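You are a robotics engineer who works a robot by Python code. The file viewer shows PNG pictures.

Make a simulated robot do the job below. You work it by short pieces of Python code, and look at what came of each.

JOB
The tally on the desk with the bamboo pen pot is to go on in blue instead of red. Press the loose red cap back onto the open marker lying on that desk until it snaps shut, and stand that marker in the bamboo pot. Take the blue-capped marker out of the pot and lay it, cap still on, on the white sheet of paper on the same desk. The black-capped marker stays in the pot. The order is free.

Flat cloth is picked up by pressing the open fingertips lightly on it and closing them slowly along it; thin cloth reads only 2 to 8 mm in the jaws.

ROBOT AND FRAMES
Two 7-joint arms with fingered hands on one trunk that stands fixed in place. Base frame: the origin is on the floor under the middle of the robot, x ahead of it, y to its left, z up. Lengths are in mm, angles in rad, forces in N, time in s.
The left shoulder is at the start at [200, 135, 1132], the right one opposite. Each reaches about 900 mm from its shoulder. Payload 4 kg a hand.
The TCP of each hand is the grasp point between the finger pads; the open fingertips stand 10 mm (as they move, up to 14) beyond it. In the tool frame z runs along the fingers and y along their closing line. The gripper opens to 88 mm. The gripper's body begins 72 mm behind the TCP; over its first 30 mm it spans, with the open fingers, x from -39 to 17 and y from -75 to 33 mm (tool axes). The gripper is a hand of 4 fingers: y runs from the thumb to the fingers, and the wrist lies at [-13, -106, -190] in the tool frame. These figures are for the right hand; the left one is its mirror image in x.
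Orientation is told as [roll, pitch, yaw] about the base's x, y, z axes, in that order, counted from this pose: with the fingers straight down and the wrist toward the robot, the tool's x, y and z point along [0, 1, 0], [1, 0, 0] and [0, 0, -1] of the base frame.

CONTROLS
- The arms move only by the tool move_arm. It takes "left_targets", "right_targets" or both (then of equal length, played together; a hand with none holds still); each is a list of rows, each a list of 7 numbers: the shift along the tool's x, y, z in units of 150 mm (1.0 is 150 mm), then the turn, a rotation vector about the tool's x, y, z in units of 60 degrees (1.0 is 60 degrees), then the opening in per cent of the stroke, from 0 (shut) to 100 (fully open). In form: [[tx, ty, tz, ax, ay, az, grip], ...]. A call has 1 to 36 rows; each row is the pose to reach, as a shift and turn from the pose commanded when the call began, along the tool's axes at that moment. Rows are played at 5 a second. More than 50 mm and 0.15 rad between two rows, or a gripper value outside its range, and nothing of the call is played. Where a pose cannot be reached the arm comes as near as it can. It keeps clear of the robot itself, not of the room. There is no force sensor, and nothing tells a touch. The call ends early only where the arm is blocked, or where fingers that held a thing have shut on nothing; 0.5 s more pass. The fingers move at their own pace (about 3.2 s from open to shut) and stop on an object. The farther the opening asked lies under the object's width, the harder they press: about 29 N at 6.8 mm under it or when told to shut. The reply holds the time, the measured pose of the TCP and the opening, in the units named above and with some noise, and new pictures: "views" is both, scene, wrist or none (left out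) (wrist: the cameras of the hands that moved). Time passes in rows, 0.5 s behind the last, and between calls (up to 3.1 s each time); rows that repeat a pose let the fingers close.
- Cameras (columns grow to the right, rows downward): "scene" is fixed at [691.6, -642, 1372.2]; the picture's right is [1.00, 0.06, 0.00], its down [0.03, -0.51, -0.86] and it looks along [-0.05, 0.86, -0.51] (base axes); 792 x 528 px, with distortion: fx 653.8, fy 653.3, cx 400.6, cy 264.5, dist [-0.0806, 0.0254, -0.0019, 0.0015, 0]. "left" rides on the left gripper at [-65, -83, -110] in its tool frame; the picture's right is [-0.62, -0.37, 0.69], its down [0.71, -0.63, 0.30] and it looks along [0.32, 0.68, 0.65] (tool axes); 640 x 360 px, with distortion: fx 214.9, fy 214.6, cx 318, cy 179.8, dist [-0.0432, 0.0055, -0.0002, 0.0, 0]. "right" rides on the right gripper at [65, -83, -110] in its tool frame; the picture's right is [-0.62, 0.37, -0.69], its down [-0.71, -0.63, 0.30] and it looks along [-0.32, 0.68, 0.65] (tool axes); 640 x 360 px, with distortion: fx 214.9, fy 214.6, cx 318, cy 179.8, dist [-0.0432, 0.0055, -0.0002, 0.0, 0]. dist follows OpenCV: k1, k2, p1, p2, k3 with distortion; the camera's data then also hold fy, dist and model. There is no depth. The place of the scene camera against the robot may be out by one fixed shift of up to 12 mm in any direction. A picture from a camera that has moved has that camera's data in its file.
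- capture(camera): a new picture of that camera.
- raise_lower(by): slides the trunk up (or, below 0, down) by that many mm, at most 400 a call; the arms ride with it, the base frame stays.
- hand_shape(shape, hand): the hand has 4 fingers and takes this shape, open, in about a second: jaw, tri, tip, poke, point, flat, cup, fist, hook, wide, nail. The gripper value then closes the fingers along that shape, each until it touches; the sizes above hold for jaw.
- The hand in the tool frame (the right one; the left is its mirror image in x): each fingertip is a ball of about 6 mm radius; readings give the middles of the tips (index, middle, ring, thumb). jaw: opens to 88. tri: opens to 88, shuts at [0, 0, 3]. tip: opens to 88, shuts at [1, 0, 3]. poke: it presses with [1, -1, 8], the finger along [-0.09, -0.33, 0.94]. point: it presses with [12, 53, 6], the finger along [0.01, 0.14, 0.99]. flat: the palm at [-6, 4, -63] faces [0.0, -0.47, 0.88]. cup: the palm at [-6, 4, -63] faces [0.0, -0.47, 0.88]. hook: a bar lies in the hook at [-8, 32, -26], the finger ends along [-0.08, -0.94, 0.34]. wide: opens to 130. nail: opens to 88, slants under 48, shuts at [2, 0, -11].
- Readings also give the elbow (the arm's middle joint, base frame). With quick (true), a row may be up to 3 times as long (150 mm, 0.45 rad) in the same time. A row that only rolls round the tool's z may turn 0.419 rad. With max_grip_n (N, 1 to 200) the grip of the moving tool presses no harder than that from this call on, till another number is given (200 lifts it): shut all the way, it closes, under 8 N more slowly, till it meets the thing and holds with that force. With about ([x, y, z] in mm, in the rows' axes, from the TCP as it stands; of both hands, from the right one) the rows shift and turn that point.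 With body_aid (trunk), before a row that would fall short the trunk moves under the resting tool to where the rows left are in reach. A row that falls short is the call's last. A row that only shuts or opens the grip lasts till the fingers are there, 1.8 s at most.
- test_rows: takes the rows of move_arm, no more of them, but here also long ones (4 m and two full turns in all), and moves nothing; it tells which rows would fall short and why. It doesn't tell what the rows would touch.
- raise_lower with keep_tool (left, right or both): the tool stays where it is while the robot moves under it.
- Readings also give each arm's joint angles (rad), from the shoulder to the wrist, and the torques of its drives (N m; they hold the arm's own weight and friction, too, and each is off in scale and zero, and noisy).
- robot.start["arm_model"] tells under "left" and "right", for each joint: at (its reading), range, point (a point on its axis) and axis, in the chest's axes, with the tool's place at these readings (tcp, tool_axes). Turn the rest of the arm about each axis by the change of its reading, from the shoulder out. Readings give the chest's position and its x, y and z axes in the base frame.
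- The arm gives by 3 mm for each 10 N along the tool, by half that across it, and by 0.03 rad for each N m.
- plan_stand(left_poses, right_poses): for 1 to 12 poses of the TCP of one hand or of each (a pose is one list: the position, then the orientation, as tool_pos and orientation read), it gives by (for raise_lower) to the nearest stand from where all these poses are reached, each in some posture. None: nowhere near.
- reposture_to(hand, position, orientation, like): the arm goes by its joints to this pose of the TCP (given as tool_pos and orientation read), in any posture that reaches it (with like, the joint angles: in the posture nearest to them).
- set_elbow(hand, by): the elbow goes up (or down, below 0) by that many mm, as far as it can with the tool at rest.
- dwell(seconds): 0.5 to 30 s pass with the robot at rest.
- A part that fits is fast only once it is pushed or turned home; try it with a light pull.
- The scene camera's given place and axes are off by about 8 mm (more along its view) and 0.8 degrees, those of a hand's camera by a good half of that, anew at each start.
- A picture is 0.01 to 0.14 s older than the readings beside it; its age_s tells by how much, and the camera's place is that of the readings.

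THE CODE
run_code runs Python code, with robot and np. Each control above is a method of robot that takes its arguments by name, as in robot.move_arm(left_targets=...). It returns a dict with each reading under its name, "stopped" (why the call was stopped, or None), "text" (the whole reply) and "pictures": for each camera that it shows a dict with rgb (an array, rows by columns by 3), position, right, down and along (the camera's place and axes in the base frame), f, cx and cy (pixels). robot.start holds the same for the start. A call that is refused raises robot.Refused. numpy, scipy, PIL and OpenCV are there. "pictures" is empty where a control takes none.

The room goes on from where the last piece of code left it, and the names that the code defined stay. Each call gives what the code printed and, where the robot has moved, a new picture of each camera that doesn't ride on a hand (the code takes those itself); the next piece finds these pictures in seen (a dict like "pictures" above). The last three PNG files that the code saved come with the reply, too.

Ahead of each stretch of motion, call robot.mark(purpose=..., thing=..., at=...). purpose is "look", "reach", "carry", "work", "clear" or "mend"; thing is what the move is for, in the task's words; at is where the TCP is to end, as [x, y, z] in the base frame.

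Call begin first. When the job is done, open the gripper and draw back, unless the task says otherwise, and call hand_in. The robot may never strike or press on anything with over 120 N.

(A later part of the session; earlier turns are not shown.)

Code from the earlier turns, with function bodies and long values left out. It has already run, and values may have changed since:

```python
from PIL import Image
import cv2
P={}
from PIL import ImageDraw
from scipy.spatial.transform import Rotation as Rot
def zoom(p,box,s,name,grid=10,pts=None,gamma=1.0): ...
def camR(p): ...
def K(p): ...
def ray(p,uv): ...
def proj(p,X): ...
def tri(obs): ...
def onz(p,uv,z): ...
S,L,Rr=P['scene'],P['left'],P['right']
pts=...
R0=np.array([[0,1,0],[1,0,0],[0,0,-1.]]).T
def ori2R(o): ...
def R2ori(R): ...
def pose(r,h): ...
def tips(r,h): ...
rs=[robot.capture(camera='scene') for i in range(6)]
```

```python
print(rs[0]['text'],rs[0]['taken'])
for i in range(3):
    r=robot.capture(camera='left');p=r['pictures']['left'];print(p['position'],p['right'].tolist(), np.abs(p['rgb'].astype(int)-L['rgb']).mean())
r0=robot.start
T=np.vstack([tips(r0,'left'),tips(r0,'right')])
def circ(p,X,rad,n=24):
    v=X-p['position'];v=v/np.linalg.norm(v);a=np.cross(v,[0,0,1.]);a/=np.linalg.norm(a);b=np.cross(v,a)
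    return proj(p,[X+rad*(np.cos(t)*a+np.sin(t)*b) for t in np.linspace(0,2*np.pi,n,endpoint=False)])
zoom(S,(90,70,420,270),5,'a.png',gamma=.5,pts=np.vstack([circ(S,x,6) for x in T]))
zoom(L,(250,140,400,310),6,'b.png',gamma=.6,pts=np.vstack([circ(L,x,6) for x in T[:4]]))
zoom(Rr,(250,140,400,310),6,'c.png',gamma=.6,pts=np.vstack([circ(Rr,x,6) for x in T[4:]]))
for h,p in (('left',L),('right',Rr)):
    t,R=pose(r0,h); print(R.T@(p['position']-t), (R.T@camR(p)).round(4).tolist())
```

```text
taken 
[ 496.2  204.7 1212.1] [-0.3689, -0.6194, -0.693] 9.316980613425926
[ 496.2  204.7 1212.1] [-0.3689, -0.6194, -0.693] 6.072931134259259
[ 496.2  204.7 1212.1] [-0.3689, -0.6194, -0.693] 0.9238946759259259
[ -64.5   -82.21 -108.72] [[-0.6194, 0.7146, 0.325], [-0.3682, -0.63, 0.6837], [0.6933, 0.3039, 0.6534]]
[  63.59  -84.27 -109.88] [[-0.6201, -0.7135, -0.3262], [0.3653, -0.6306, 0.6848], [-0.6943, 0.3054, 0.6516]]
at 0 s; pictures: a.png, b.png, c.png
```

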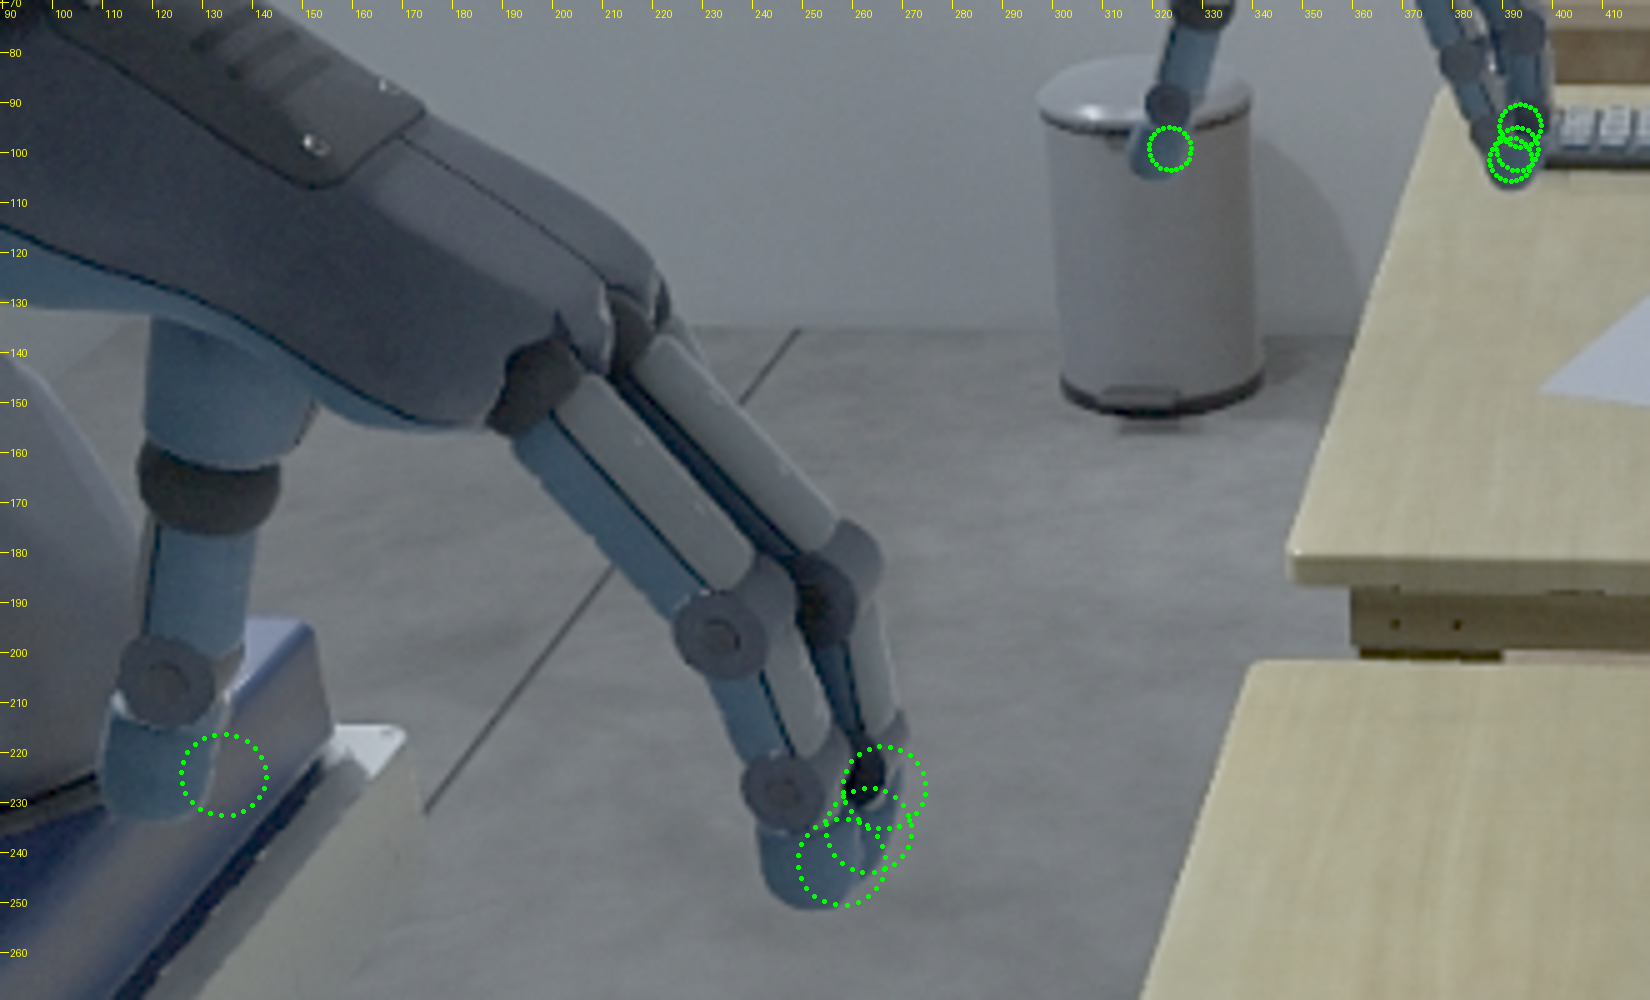

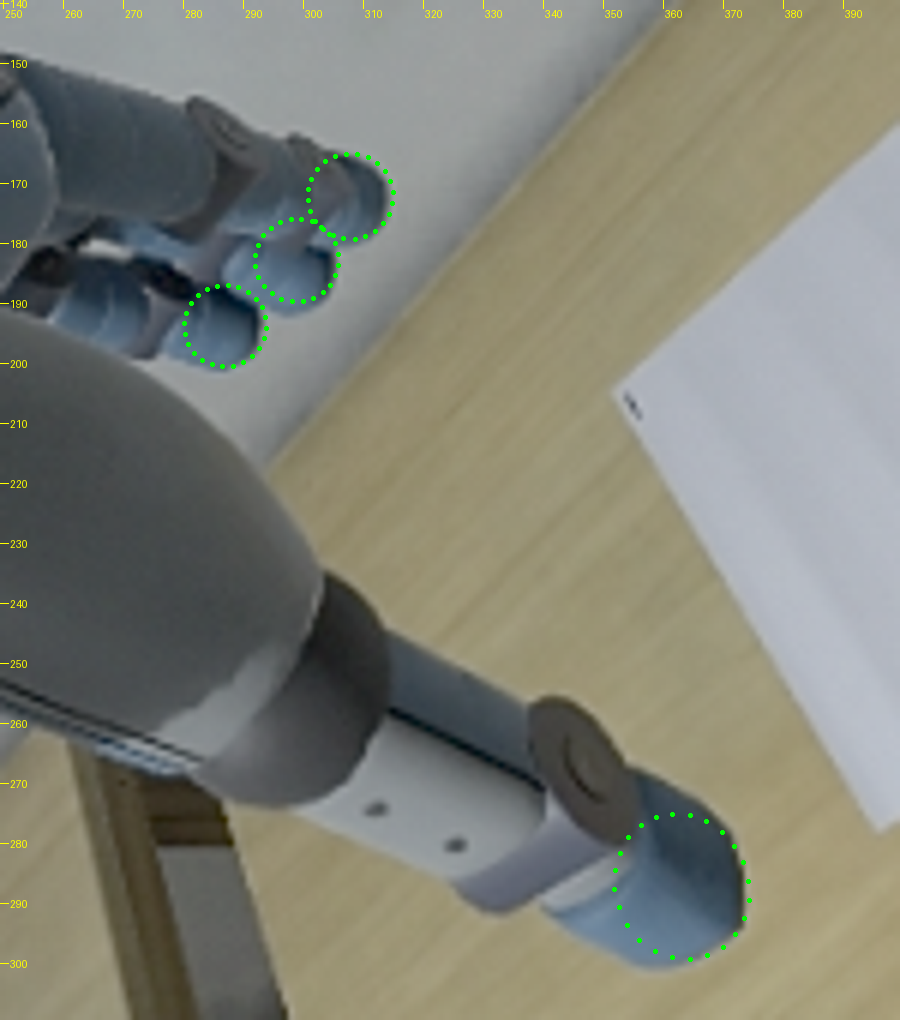

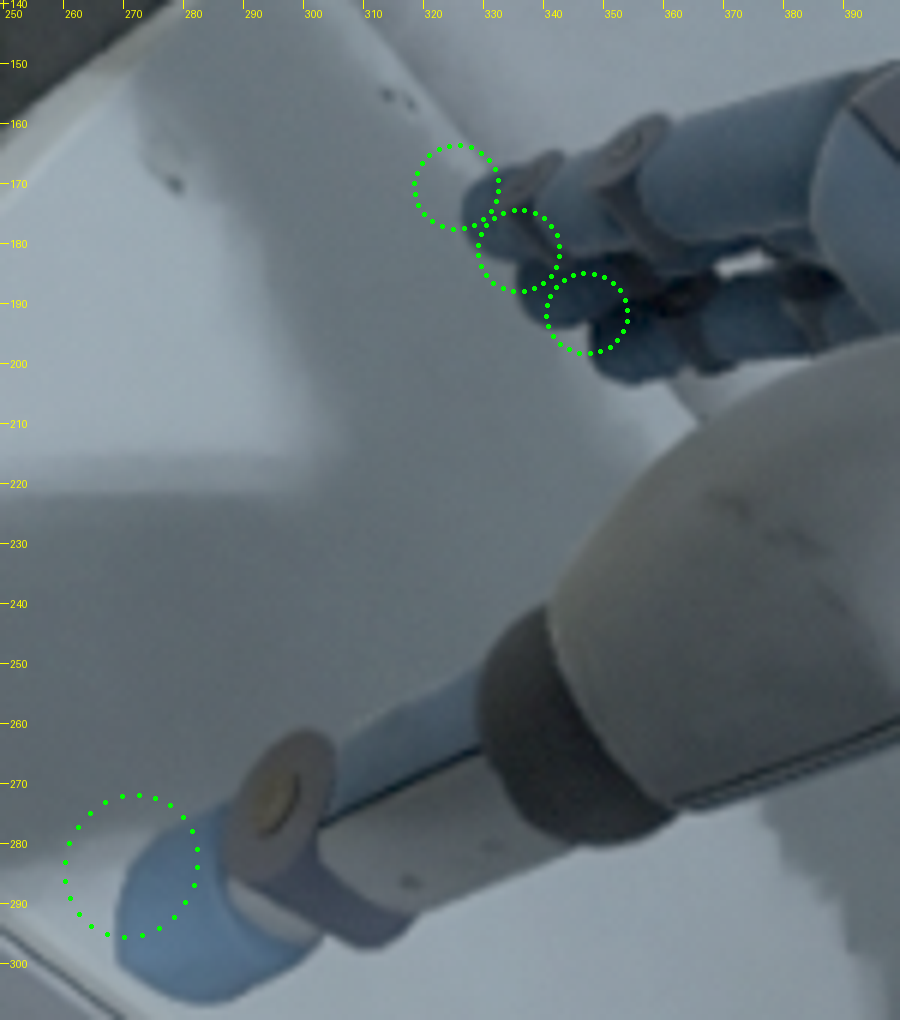

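```python
from scipy.optimize import least_squares
frames={'S0':('scene',S),'L0':('left',L),'R0':('right',Rr)}
def corr(p,c):
    R=camR(p); q=dict(p); q['position']=np.array(p['position'])+R@c[:3]
    R2=R@Rot.from_rotvec(c[3:6]).as_matrix(); q['right'],q['down'],q['along']=R2.T; return q
OBS=[]
for k,v in pts.items():
    for f,u in zip(('S0','L0','R0'),v):
        if u and k not in('pFL','pFR'): OBS.append((k,f,u,0.35 if k[0]=='p' else 0.7))
OBS+=[('pFL','S0',(385.0,270.5),.4),('pFR','S0',(500.8,277.4),.4),('pFL','L0',(396.2,278.3),.4),('pFR','L0',(351.3,204.6),.4)]
KN=[('L0',T[0],(306.5,172.5),1),('L0',T[1],(297.7,184.5),1),('L0',T[2],(285.5,193.8),1),('L0',T[3],(360.5,287.5),2),
('R0',T[4],(333.7,175.3),1.5),('R0',T[5],(342.8,187),1.5),('R0',T[6],(354.7,196.3),1.5),('R0',T[7],(281.3,293.5),2.5),
('S0',T[7],(121.5,224.5),2),('S0',T[6],(250.5,242.5),2),('S0',T[3],(320.9,100.5),1),('S0',T[0],(391.5,102.7),1)]
PLANE={'pNL':0.3,'pNR':0.3,'pFL':0.5,'pFR':0.5,'capbot':0,'knot':0}
CI={'scene':0,'left':1,'right':2}
def BA(extra=None,verbose=True):
    global CAM,X,ZD,FC
    names=sorted({o[0] for o in OBS}); fn=[f for f in frames if frames[f][0]!='scene']
    X0=[]
    for n in names:
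        ob=[(frames[f][1],u) for k,f,u,s in OBS if k==n]
        X0.append(tri(ob)[0] if len(ob)>1 else onz(ob[0][0],ob[0][1],740))
    def un(x):
        c=x[:18].reshape(3,6); z=x[18]; fc=dict(zip(fn,x[19:19+6*len(fn)].reshape(-1,6))); Xs=dict(zip(names,x[19+6*len(fn):].reshape(-1,3)))
        cams={f:corr(p,c[CI[h]]+fc.get(f,0)) for f,(h,p) in frames.items()}
        return c,z,fc,Xs,cams
    def res(x):
        c,z,fc,Xs,cams=un(x); r=[]
        for f in frames:
            ob=[(Xs[k],u,s) for k,g,u,s in OBS if g==f]+[(Y,u,s) for g,Y,u,s in KN if g==f]
            if ob: r+=list(((np.atleast_2d(proj(cams[f],[o[0] for o in ob]))-np.array([o[1] for o in ob]))/np.array([o[2] for o in ob])[:,None]).ravel())
        r+=list(c[0]/[8,8,12,.012,.012,.012])+list(c[1]/[3,3,4,.007,.007,.007])+list(c[2]/[3,3,4,.007,.007,.007])
        for f in fn: r+=list(fc[f]/[.5,.5,.5,.002,.002,.002])
        for k,dz in PLANE.items():
            if k in Xs: r.append((Xs[k][2]-z-dz)/0.6)
        if extra: r+=extra(Xs,z)
        return np.array(r)
    x0=np.r_[np.zeros(18),740,np.zeros(6*len(fn)),np.ravel(X0)]
    s=least_squares(res,x0,x_scale='jac',loss='soft_l1',f_scale=2)
    CAM,ZD,fc,X,FC=un(s.x); sd=np.sqrt(np.diag(np.linalg.inv(s.jac.T@s.jac)))
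    if verbose:
        print('cost',s.cost,len(s.fun),'desk',ZD,sd[18]); print(np.c_[CAM[:,:3],np.degrees(CAM[:,3:])])
        for i,n in enumerate(names): print(n,X[n],sd[19+6*len(fn)+3*i:][:3],[(f,(proj(FC[f],X[n])-u).round(1).tolist()) for k,f,u,s_ in OBS if k==n])
BA()
for a,b in(('pNL','pNR'),('pFL','pFR'),('pNL','pFL'),('pNR','pFR'),('tip','back'),('captop','capbot'),('blue','black')): print(a,b,np.linalg.norm(X[a]-X[b]))
for f,Y,u,s in KN: print(f,proj(FC[f],Y)-u)
```

```text
cost 13.985438762194633 122 desk 748.7348977405569 2.4409432872479804
[[ 2.26 -0.14 16.09  0.24 -0.01 -0.19]
 [ 0.76 -0.42 -2.47  0.06  0.18  0.28]
 [-3.79 -3.04 -0.01  0.41 -0.67 -0.03]]
back [689.64 -39.71 756.73] [1.96 1.72 2.62] [('S0', [0.0, -0.1]), ('L0', [0.2, 0.4]), ('R0', [0.5, -0.0])]
black [859.7  -20.26 900.75] [2.29 1.6  2.01] [('S0', [-0.1, 0.1]), ('L0', [0.1, 0.1]), ('R0', [0.2, -0.3])]
blue [875.96 -13.19 901.08] [2.38 1.64 2.05] [('S0', [-0.2, 0.3]), ('L0', [-0.4, -0.2]), ('R0', [0.1, -0.2])]
capbot [612.67  20.9  748.43] [1.72 1.66 2.47] [('S0', [0.3, -0.9]), ('L0', [0.3, -0.2]), ('R0', [0.0, 0.4])]
captop [612.24  20.97 784.17] [1.61 1.56 2.32] [('S0', [0.1, -0.0]), ('L0', [0.2, 0.2]), ('R0', [0.1, -0.1])]
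knot [624.19  46.78 748.9 ] [1.72 1.66 2.46] [('S0', [-0.1, 0.1]), ('L0', [-0.4, 0.1]), ('R0', [-0.1, 0.5])]
pFL [605.65 392.79 749.5 ] [1.66 2.64 2.54] [('S0', [-0.1, 0.4]), ('L0', [-0.2, 0.1])]
pFR [815.55 383.24 749.28] [2.28 2.84 2.54] [('S0', [-0.1, 0.1]), ('L0', [-0.1, -0.0])]
pNL [588.91  99.54 748.74] [1.55 1.61 2.38] [('S0', [0.0, -0.0]), ('L0', [0.1, -0.2]), ('R0', [-0.1, -0.2])]
pNR [798.21  87.13 749.15] [2.2  1.71 2.47] [('S0', [0.1, 0.1]), ('L0', [0.0, -0.0]), ('R0', [-0.1, 0.0])]
tip [791.86  41.76 756.39] [2.28 1.84 2.75] [('S0', [0.3, -0.2]), ('L0', [0.2, 0.1]), ('R0', [-0.1, 0.4])]
pNL pNR 209.66708283841564
pFL pFR 210.11742206989945
pNL pFL 293.73502033154074
pNR pFR 296.62350041387947
tip back 130.71293946257447
captop capbot 35.741142719956144
blue black 17.734996784370875
L0 [-0.11  0.69]
L0 [-0.02 -0.78]
L0 [0.45 0.77]
L0 [ 0.05 -1.87]
R0 [-0.82  0.72]
R0 [ 0.34 -0.48]
R0 [-0.28  0.63]
R0 [-0.18 -2.51]
S0 [0.97 0.7 ]
S0 [-1.    1.08]
S0 [ 0.44 -1.31]
S0 [-0.95 -1.09]
at 0 s; pictures: none, as the robot has not moved
```

```python
Sc,Lc,Rc=FC['S0'],FC['L0'],FC['R0']
print('desk corners',onz(Sc,(339,202),ZD),onz(Sc,(552,207),ZD),onz(Rc,(264.5,126),ZD),onz(Rc,(124,246),ZD),onz(Sc,(646,499),ZD),onz(Sc,(244,510),ZD))
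print('cabinet',tri([(Sc,(680,501)),(Rc,(296,127))]),tri([(Sc,(272,488)),(Rc,(194,232))]))
# pot rim (inner)
def zp(X,Y,box,s): return (box[0]+X/s-.5,box[1]+Y/s-.5)
inS=[zp(*q,(530,330),7) for q in [(251,460),(262,515),(305,570),(380,620),(460,645),(540,652),(620,637),(680,595),(700,535),(685,480),(630,420),(560,380),(490,360),(272,405)]]
inL=[zp(*q,(400,0),6) for q in [(402,70),(390,115),(355,160),(300,200),(240,224),(200,223),(250,75),(300,48),(360,35),(390,45)]]
inR=[zp(*q,(50,40),7) for q in [(1380,274),(1430,300),(1465,345),(1479,395),(1465,428),(1420,439),(1370,422),(1325,385),(1298,335)]]
def rimres(x):
    r=[]
    for p,us in((Sc,inS),(Lc,inL),(Rc,inR)):
        for u in us:
            o,d=ray(p,u); n=np.array([-x[4],-x[5],1]); q=o+d*(n@(x[:3]-o))/(n@d); r.append(np.linalg.norm(q[:2]-x[:2])-x[3])
    return r
s=least_squares(rimres,[880,-60,850,35,0,0]);rim=s.x;print('rim',s.x,np.std(s.fun))
bS=[zp(*q,(530,330),7) for q in [(140,940),(175,1015),(250,1080),(350,1122),(450,1132),(540,1110),(600,1055)]]
bL=[zp(*q,(400,0),6) for q in [(270,420),(320,431),(390,412),(450,372),(488,310)]]
bR=[zp(*q,(50,40),7) for q in [(1173,480),(1195,540),(1245,578),(1300,591),(1340,582)]]
B=np.array([onz(p,u,ZD+1) for p,us in((Sc,bS),(Lc,bL),(Rc,bR)) for u in us])
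s=least_squares(lambda x:np.linalg.norm(B[:,:2]-x[:2],axis=1)-x[2],[880,-60,40]);print('base',s.x,np.std(s.fun))
bb=tri([(Sc,zp(427,312,(530,330),7)),(Lc,zp(207,188,(400,0),6))]);kb=tri([(Sc,zp(330,338,(530,330),7)),(Lc,zp(266,172,(400,0),6)),(Rc,zp(1326,298,(50,40),7))])
print(bb,kb)
for n,b in(('blue',bb),('black',kb)):
    a=X[n]-b[0];print(n,np.linalg.norm(a),a/np.linalg.norm(a))
def width(p,u1,u2,Xp):
    o,d1=ray(p,u1);_,d2=ray(p,u2);return np.linalg.norm(d1-d2)*np.linalg.norm(Xp-o)
print('cap dia',width(Sc,(361.6,413),(374,413),X['capbot']),width(Sc,(361.7,395),(372.8,395),X['captop']))
print('shoulder',onz(Sc,zp(882,912,(340,260),6),ZD+8.5),onz(Lc,zp(455,603,(400,0),6),ZD+8.5))
```

```text
desk corners [479.78 684.55 748.73] [950.4  689.74 748.73] [ 947.8  -144.6   748.73] [ 484.55 -145.7   748.73] [ 951.11 -105.05  748.73] [ 486.54 -147.78  748.73]
cabinet (array([ 933.84, -204.37,  860.78]), [2.8, 2.8]) (array([ 545.22, -205.94,  859.95]), [1.1, 1.1])
rim [886.5  -53.71 853.46  35.96   0.01   0.01] 0.484981746355139
base [885.77 -54.97  41.7 ] 0.7319370766093972
(array([882.55, -22.21, 866.18]), [0.3, 0.3]) (array([864.9 , -31.14, 866.74]), [0.6, 0.4, 0.8])
blue 36.645240618582 [-0.18  0.25  0.95]
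black 36.092110765718104 [-0.14  0.3   0.94]
cap dia 16.664769854927773 14.585913225420144
shoulder [770.61  25.14 757.23] [769.28  24.06 757.23]
at 0 s; pictures: none, as the robot has not moved
```

```python
def unit(v): v=np.array(v,float); return v/np.linalg.norm(v)
CMD={'left':(np.array([578.3,269.4,1103.2]),R0.copy()),'right':(np.array([519.7,-230.5,1156.5]),R0.copy())}
LOG=[]
def show(r,hs=('left','right')):
    print('t',r.get('time_s'),'stopped',r['stopped'],'chest',r.get('chest position'))
    for h in hs:
        t,R=pose(r,h)
        print(h,t,'err',t-CMD[h][0],np.degrees(Rot.from_matrix(R@CMD[h][1].T).as_rotvec()),'grip',r[h+'_grip_width'],r[h+'_fingertips'],'\n   q',r[h+'_joint angles'],'tau',r[h+'_joint torques'],'elbow',r[h+'_elbow'])
robot.mark(purpose='reach',thing='blue-capped marker',at=[878,-17,887])
r=robot.hand_shape(shape='tri',hand='left');show(r)
def cap(c):
    p=robot.capture(camera=c)['pictures'][c]; return p
def cc(p,c): return corr(p,CAM[CI[c]])
p=cap('left');zoom(p,(200,110,420,330),5,'a.png',gamma=.6)
p=cap('scene');zoom(p,(250,0,420,130),7,'b.png',gamma=.5)
```

```text
t 0.9 stopped None chest [201.0, 0.3, 1131.4]
left [ 578.5  269.2 1103.4] err [ 0.2 -0.2  0.2] [0.   0.06 0.  ] grip 86.3 [[-6.5, 49.0, 2.3], [7.1, 50.2, 3.2], [20.3, -7.3, -41.9], [-0.5, -49.2, 1.3]] 
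   q [0.332, 0.049, -0.168, 2.295, 0.965, 0.367, -1.34] tau [-0.29, -8.3, 0.21, -5.4, 0.13, -0.02, -0.06] elbow [248.9, 159.8, 1490.7]
right [ 520.7 -229.8 1156.2] err [ 1.   0.7 -0.3] [0.06 0.17 0.06] grip 87.8 [[5.1, 48.9, 3.0], [-8.8, 50.0, 2.6], [-22.8, 49.8, 0.1], [0.5, -49.7, 1.5]] 
   q [0.164, -0.25, -0.257, 2.382, 0.459, 0.445, -0.792] tau [0.51, -3.67, 0.65, -5.84, 0.19, -0.35, -0.1] elbow [142.8, -137.4, 1491.5]
at 1 s; pictures: scene, a.png, b.png
```

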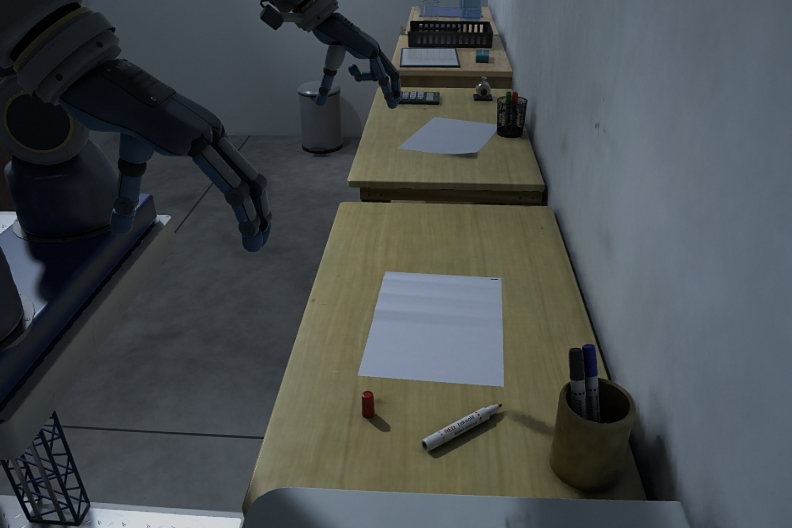

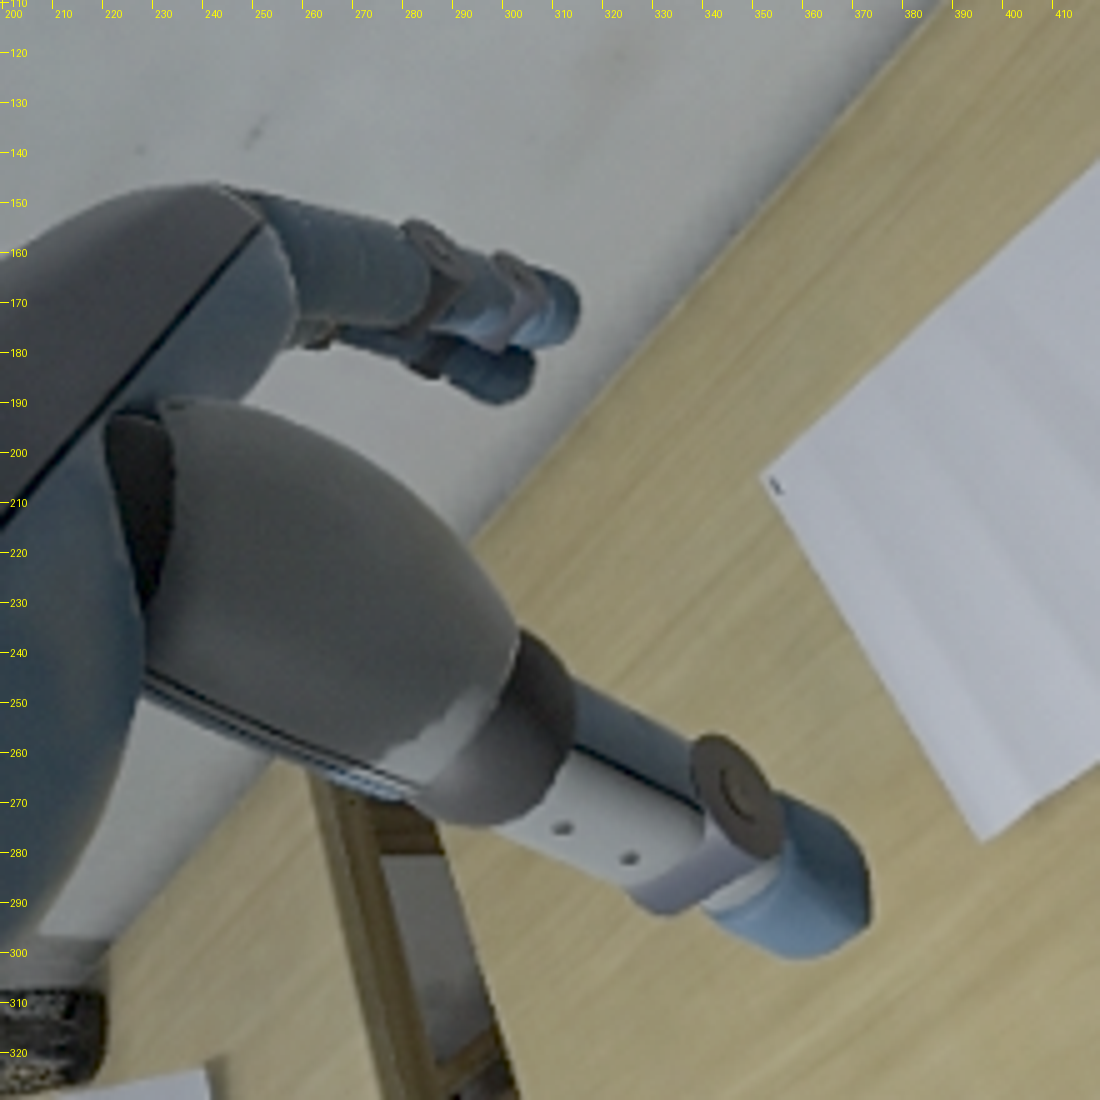

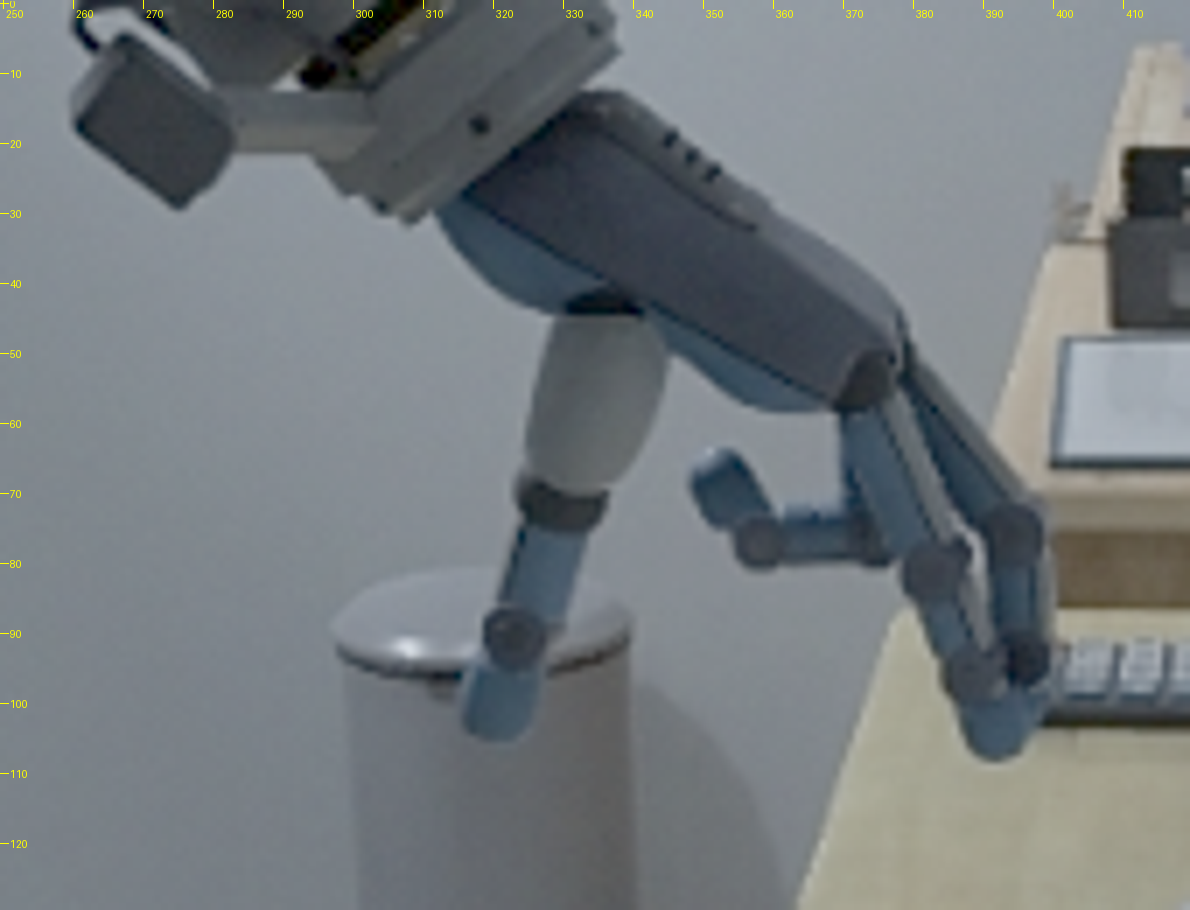

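```python
from scipy.spatial.transform import Slerp
from scipy.ndimage import gaussian_filter1d
GR={'left':100,'right':100}
def path(start,wps,v=40,w=0.125,n=None,smooth=0.06):
    """waypoints (t,R) -> eased list of poses"""
    ps=[start]+list(wps)
    L_=[max(np.linalg.norm(b[0]-a[0])/v,Rot.from_matrix(a[1].T@b[1]).magnitude()/w,1e-3) for a,b in zip(ps,ps[1:])]
    s=np.r_[0,np.cumsum(L_)]; tot=s[-1]; s/=tot
    if n is None: n=max(2,int(np.ceil(tot*1.25)))
    u=np.linspace(0,1,401)
    Tt=np.array([np.interp(u,s,[p[0][i] for p in ps]) for i in range(3)]).T
    Q=Slerp(s,Rot.from_matrix([p[1] for p in ps]))(u).as_quat()
    for i in range(1,len(Q)):
        if Q[i]@Q[i-1]<0: Q[i]*=-1
    A=np.c_[Tt,Q]
    if len(wps)>1 and smooth:
        E=np.vstack([2*A[0]-A[:0:-1],A,2*A[-1]-A[-2::-1]]); A=gaussian_filter1d(E,smooth*400,axis=0)[400:801]
    tt=np.linspace(0,1,1001); vel=np.minimum(1,np.minimum(tt,1-tt)/0.2+0.15); c=np.cumsum(vel); c=(c-c[0])/(c[-1]-c[0])
    out=[]
    for k in range(1,n+1):
        uu=np.interp(k/n,tt,c); a=np.array([np.interp(uu,u,A[:,i]) for i in range(7)])
        out.append((a[:3],Rot.from_quat(a[3:]).as_matrix()))
    out[-1]=(np.array(ps[-1][0],float),ps[-1][1]); return out
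def rows(h,ps,g=None):
    t0,Rs=CMD[h]
    if g is None: g=GR[h]
    gs=[g]*len(ps) if np.isscalar(g) else g
    return [[*map(float,Rs.T@(t-t0)/150),*map(float,Rot.from_matrix(Rs.T@R).as_rotvec()/np.radians(60)),float(gg)] for (t,R),gg in zip(ps,gs)]
def go(left=None,right=None,gl=None,gr=None,quiet=False,**kw):
    global last
    a={}
    if left: a['left_targets']=rows('left',left,gl)
    if right: a['right_targets']=rows('right',right,gr)
    r=robot.move_arm(**a,**kw)
    for h,ps in(('left',left),('right',right)):
        if ps: CMD[h]=ps[-1]; GR[h]=a[h+'_targets'][-1][6]
    last=r; LOG.append((dict(CMD),r))
    if r['stopped']: print(r['text'])
    if not quiet: show(r,[h for h,ps in(('left',left),('right',right)) if ps])
    return r
def test(left=None,right=None):
    a={}
    if left: a['left_targets']=rows('left',left)
    if right: a['right_targets']=rows('right',right)
    r=robot.test_rows(**a); print(r['text']); return r
def gp(mm): return float(np.clip(mm/88*100,0,100))
aB=unit([-0.17,0.26,0.95]); dB=X['blue']-X['black']; dB=unit(dB-aB*(dB@aB)); cB=np.cross(aB,dB)
th=np.radians(55)
def blueR(aB,dB,th): return np.array([aB*np.sin(th)+dB*np.cos(th),-np.cross(aB,dB),dB*np.sin(th)-aB*np.cos(th)]).T
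RB=blueR(aB,dB,th); gB=X['blue']-15*aB; tB=gB-RB[:,2]*3
print(RB,tB,R2ori(RB),'wrist',tB+RB@[13,-106,-190],'cam',tB+RB@[-65,-83,-110])
yw=np.radians(55); aL=np.array([np.cos(yw),np.sin(yw),0]); RL=blueR(aL,np.array([0,0,-1.]),th); tL=np.array([700,215,ZD+11])+55*aL
print('wrist',tL+RL@[13,-106,-190])
def Rz(deg): return Rot.from_euler('z',deg,degrees=True).as_matrix()
RC=Rz(-45)@R0; tC=np.array([612.4,21,ZD+24])
def PO(t,R): return [*map(float,t),*map(float,R2ori(R))]
print(robot.plan_stand(left_poses=[PO(tB,RB),PO(tB+110*aB,RB),PO(tL,RL),PO(tC,RC),PO([886,-62,885],RC),PO([886,-62,1000],RC)],right_poses=[PO([752,10,760],Rz(-51.5)@R0)])['text'])
test(left=[(tB+45*aB,RB),(tB,RB),(tB+110*aB,RB),(tL+[0,0,60],RL),(tL,RL),(tL+[0,0,60],RL),(tC+[0,0,60],RC),(tC,RC),(tC+[0,0,200],RC),(np.array([886,-62,1000]),RC),(np.array([886,-62,885]),RC)])
test(right=[(np.array([752,10,820]),Rz(-51.5)@R0),(np.array([752,10,760]),Rz(-51.5)@R0)])
```

```text
[[ 0.38  0.37  0.84]
 [ 0.45 -0.88  0.19]
 [ 0.81  0.31 -0.5 ]] [875.97 -17.64 888.33] [ 1.01 -0.31 -1.17] wrist [680.86  45.75 961.92] cam [727.1    5.55 865.7 ]
wrist [713.33 418.85 907.92]
by: 0.0
every row is in reach
left fingertips at the last pose, as now bent (base frame): [[915.0, -102.0, 883.0], [925.0, -92.0, 882.0], [895.0, -42.0, 927.0], [850.0, -27.0, 884.0]]
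every row is in reach
right fingertips at the last pose, as now bent (base frame): [[785.0, -26.0, 760.0], [775.0, -35.0, 759.0], [764.0, -44.0, 762.0], [720.0, 49.0, 761.0]]
at 1 s; pictures: scene
```

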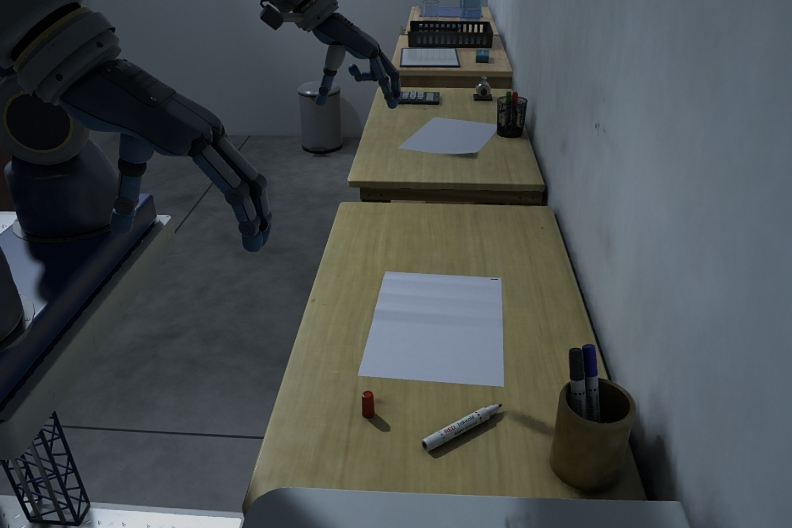

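```python
pre=tB+45*aB
robot.mark(purpose='reach',thing='blue-capped marker',at=[*map(float,tB)])
ps=path(CMD['left'],[(pre,RB)],n=16)
r=go(left=ps,gl=list(np.interp(range(16),[0,11],[95,gp(34)])))
def snap(tag,cams=('scene','left','right')):
    out=[]
    for c in cams:
        p=cap(c); P[c+tag]=p; out.append(cc(p,c))
    return out
s1,l1,r1=snap('1'); rd1=r
pp=[X['blue'],X['black'],gB,X['captop'],X['tip'],X['back'],X['pNL'],X['pNR']]
tp=tips(r,'left')
zoom(l1,(0,0,640,360),2,'a.png',gamma=.7,grid=50,pts=np.vstack([proj(l1,pp)]))
zoom(s1,(480,230,660,430),6,'b.png',gamma=.5,pts=np.vstack([circ(s1,x,6) for x in tp]+[proj(s1,pp)]))
zoom(l1,(280,130,440,280),7,'c.png',gamma=.6,pts=np.vstack([circ(l1,x,6) for x in tp]+[proj(l1,pp)]))
```

```text
t 4.5 stopped None chest [201.3, 0.0, 1131.0]
left [801.6  57.4 969.9] err [-66.72  63.34  38.8 ] [-9.33 11.02 11.71] grip 33.6 [[-7.4, 23.1, 4.4], [7.8, 23.6, 3.7], [21.0, -6.3, -47.4], [-0.3, -23.5, 2.7]] 
   q [-0.812, 1.068, -0.932, 2.049, 2.852, 1.082, -3.007] tau [-0.5, -16.86, -5.3, -2.18, 0.38, 0.57, -0.02] elbow [445.6, -81.6, 1284.2]
at 5 s; pictures: scene, a.png, b.png, c.png
```

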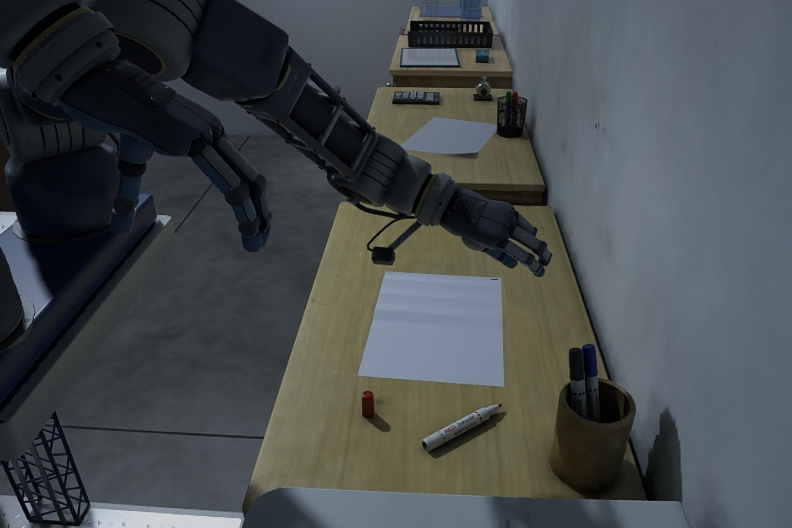

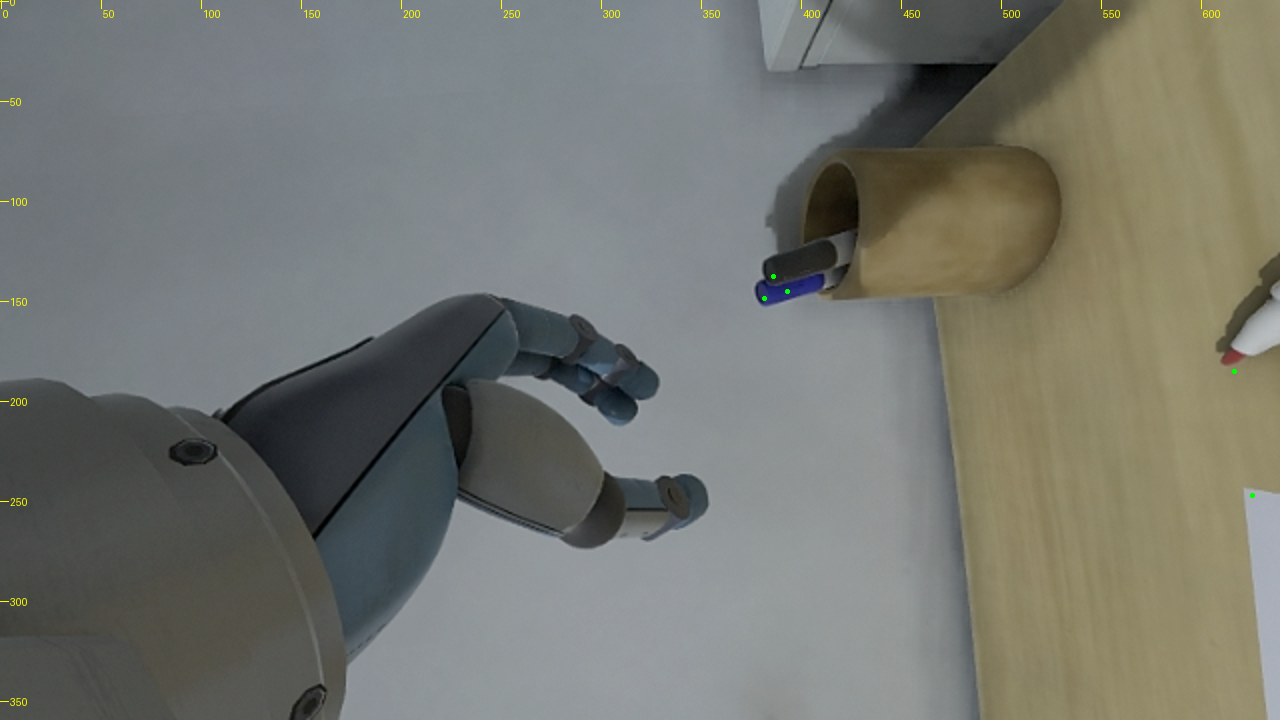

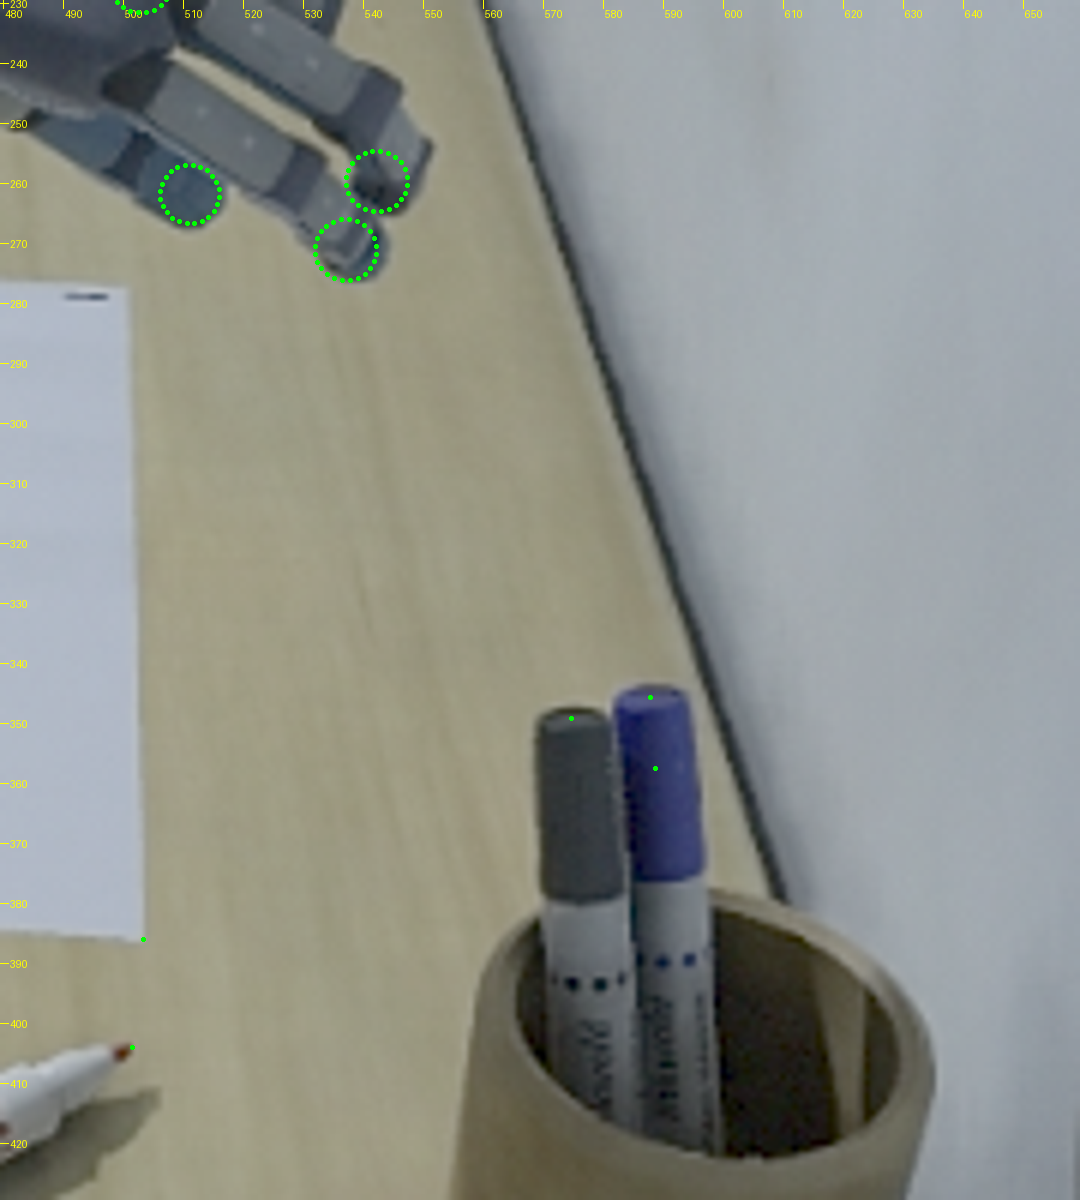

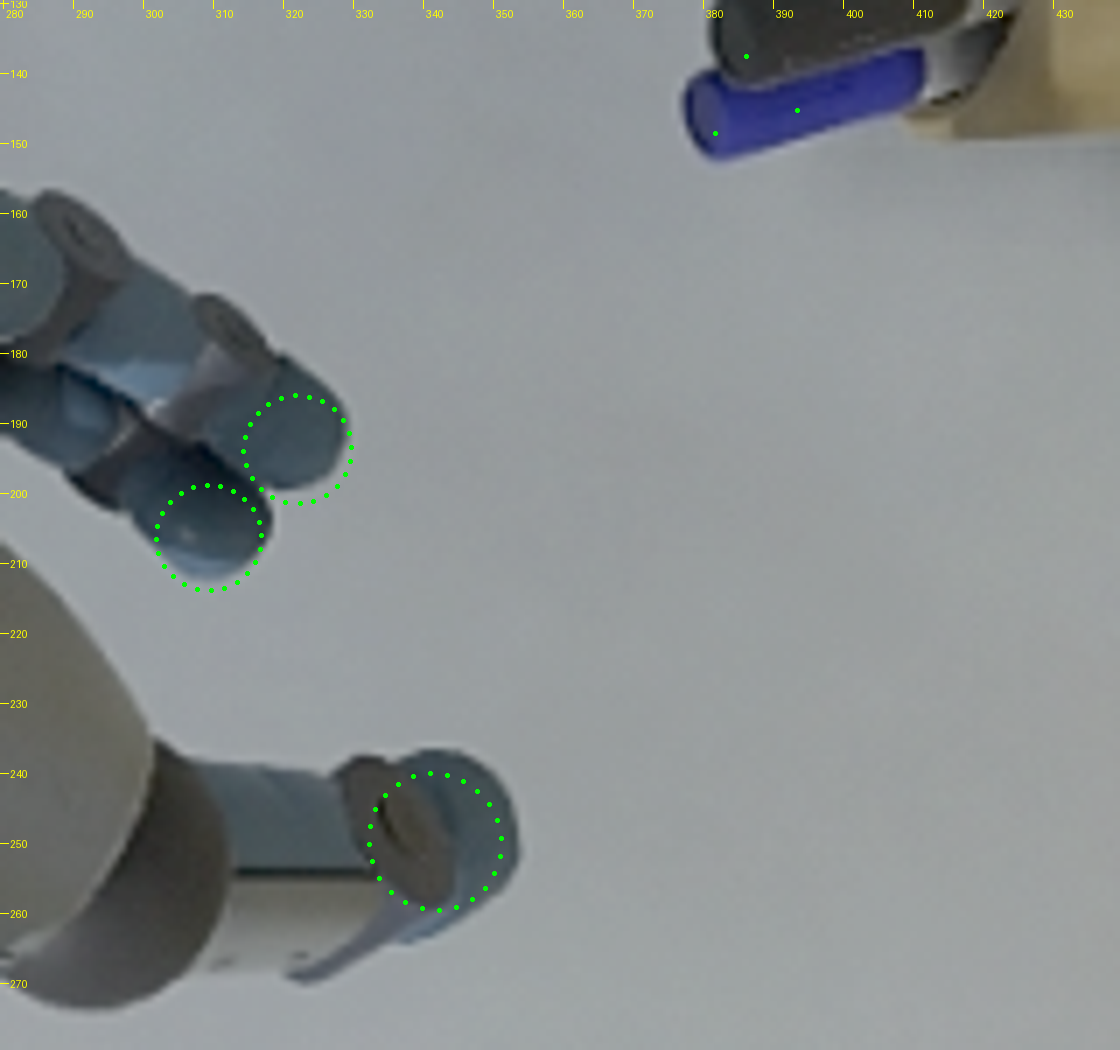

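```python
print(r['text']); print([k for k in r])
AM=robot.start['arm_model']
def fk(h,q,chest=None,full=False):
    m=AM[h]; Rm=np.eye(3); tm=np.zeros(3); pts_=[]
    for i in range(7):
        p=np.array(m['point'][i]); pts_.append(Rm@p+tm)
        Ri=Rot.from_rotvec(unit(m['axis'][i])*(q[i]-m['at'][i])).as_matrix()
        tm=Rm@(p-Ri@p)+tm; Rm=Rm@Ri
    c=np.array(last['chest position'] if chest is None else chest); C=np.array(last['chest axes']).T
    t=C@(Rm@m['tcp']+tm)+c; R=C@Rm@np.array(m['tool_axes']).T
    return (t,R,np.array(pts_)@C.T+c) if full else (t,R)
def ik(h,t,R,q0,wq=0.5,chest=None):
    rg=np.array(AM[h]['range']); q0=np.clip(q0,rg[:,0]+.03,rg[:,1]-.03)
    def f(q):
        a,b=fk(h,q,chest); return np.r_[a-t,300*Rot.from_matrix(b@R.T).as_rotvec(),wq*(q-q0)]
    s=least_squares(f,q0,bounds=(rg[:,0]+.02,rg[:,1]-.02)); return s.x,np.linalg.norm(s.fun[:6])
print(fk('left',r['left_joint angles'],full=True))
rng=np.random.default_rng(0); rg=np.array(AM['left']['range']); sol=[]
for i in range(40):
    q,e=ik('left',pre,RB,rng.uniform(rg[:,0],rg[:,1])*[.4,.4,.5,1,1,1,1])
    if e<1: sol.append((q,fk('left',q,full=True)[2][3]))
for q,e in sorted(sol,key=lambda s:(s[0][5]>0,s[1][1])): print(q,e)
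```

```text
time_s: 4.5
left_tool_pos: [801.6, 57.4, 969.9]
left_orientation: [0.751, -0.35, -0.875]
left_grip_width: 33.6
left_shape: tri
left_fingertips: [[-7.4, 23.1, 4.4], [7.8, 23.6, 3.7], [21.0, -6.3, -47.4], [-0.3, -23.5, 2.7]]
left_joint angles: [-0.812, 1.068, -0.932, 2.049, 2.852, 1.082, -3.007]
left_joint torques: [-0.5, -16.86, -5.3, -2.18, 0.38, 0.57, -0.02]
left_elbow: [445.6, -81.6, 1284.2]
left hand out of reach, approached as far as the arm can: row 12 (row 12: the arm would meet the other arm; short by 9.0 mm and 0.035 rad)
right_tool_pos: [520.6, -230.1, 1156.2]
right_orientation: [0.001, 0.003, 0.001]
right_grip_width: 87.8
right_shape: jaw
right_fingertips: [[5.1, 48.9, 3.0], [-8.8, 50.0, 2.6], [-22.8, 49.8, 0.1], [0.5, -49.7, 1.5]]
right_joint angles: [0.166, -0.251, -0.257, 2.382, 0.457, 0.447, -0.791]
right_joint torques: [0.42, -3.48, 0.76, -5.76, 0.18, -0.36, -0.1]
right_elbow: [145.2, -135.4, 1490.9]
left joints allow a turn about the tool's z of: [0.0, 0.0]
trunk travel left (down, up): [-587.0, 183.0]
chest position: [201.3, 0.0, 1131.0]
chest axes: [[1.0, -0.0001, -0.0013], [0.0001, 1.0, 0.0002], [0.0013, -0.0002, 1.0]]
['stopped', 'text', 'time_s', 'left_tool_pos', 'left_orientation', 'left_grip_width', 'left_shape', 'left_fingertips', 'left_joint angles', 'left_joint torques', 'left_elbow', 'left hand out of reach, approached as far as the arm can', 'right_tool_pos', 'right_orientation', 'right_grip_width', 'right_shape', 'right_fingertips', 'right_joint angles', 'right_joint torques', 'right_elbow', "left joints allow a turn about the tool's z of", 'trunk travel left (down, up)', 'chest position', 'chest axes', 'pictures']
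(array([800.76,  56.78, 971.88]), array([[ 0.41,  0.6 ,  0.69],
       [ 0.65, -0.72,  0.25],
       [ 0.64,  0.34, -0.69]]), array([[ 200.12,  135.03,  981.53],
       [ 200.13,  135.03, 1131.53],
       [ 265.25,   66.21, 1183.62],
       [ 446.23,  -81.53, 1285.8 ],
       [ 521.81,  -35.34, 1222.62],
       [ 612.14,   94.59, 1073.66],
       [ 675.8 ,   78.01, 1049.84]]))
[-0.84  1.38 -0.99  1.74 -0.1  -1.15  0.04] [ 462.16 -110.47 1179.87]
[-0.82  1.36 -0.96  1.74 -0.11 -1.14  0.  ] [ 465.07 -105.62 1187.73]
[-0.68  1.21 -0.73  1.74 -0.17 -1.11 -0.24] [ 484.37  -64.66 1234.46]
[-0.56  1.12 -0.54  1.74 -0.21 -1.08 -0.42] [ 497.12  -28.25 1259.59]
[-0.51  1.1  -0.47  1.74 -0.22 -1.07 -0.48] [ 501.53  -13.52 1267.  ]
[-0.39  1.05 -0.31  1.74 -0.25 -1.04 -0.62] [ 510.     18.66 1278.83]
[-0.24  1.03 -0.1   1.74 -0.27 -1.   -0.79] [ 519.09   61.1  1286.65]
[-0.21  1.02 -0.06  1.74 -0.27 -1.   -0.82] [ 520.76   70.26 1287.28]
[-0.19  1.02 -0.04  1.74 -0.27 -0.99 -0.84] [ 521.48   74.34 1287.45]
[-0.19  1.02 -0.03  1.74 -0.27 -0.99 -0.85] [ 521.67   75.44 1287.48]
[-0.06  1.03  0.14  1.74 -0.29 -0.96 -0.99] [ 526.96  110.24 1285.89]
[ 0.    1.04  0.22  1.74 -0.29 -0.94 -1.06] [ 529.04  127.16 1283.24]
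[ 0.12  1.07  0.39  1.74 -0.29 -0.91 -1.2 ] [ 532.2   161.62 1273.94]
[ 0.16  1.09  0.44  1.74 -0.29 -0.89 -1.25] [ 532.88  172.44 1269.86]
[ 0.22  1.12  0.53  1.74 -0.29 -0.87 -1.34] [ 533.68  191.56 1261.15]
[ 0.25  1.13  0.57  1.74 -0.28 -0.87 -1.38] [ 533.85  199.24 1257.08]
[ 0.25  1.13  0.57  1.74 -0.28 -0.86 -1.38] [ 533.87  200.6  1256.32]
[ 0.39  1.23  0.78  1.74 -0.26 -0.82 -1.61] [ 532.75  242.94 1226.25]
[ 0.42  1.26  0.83  1.74 -0.25 -0.8  -1.68] [ 531.91  252.66 1217.19]
[ 0.49  1.35  0.95  1.74 -0.23 -0.78 -1.84] [ 528.66  275.68 1191.03]
[ 0.56  1.46  1.09  1.74 -0.19 -0.74 -2.05] [ 522.68  298.32 1154.94]
[ 0.61  1.58  1.22  1.74 -0.13 -0.72 -2.27] [ 514.69  314.05 1115.63]
at 5 s; pictures: none, as the robot has not moved
```

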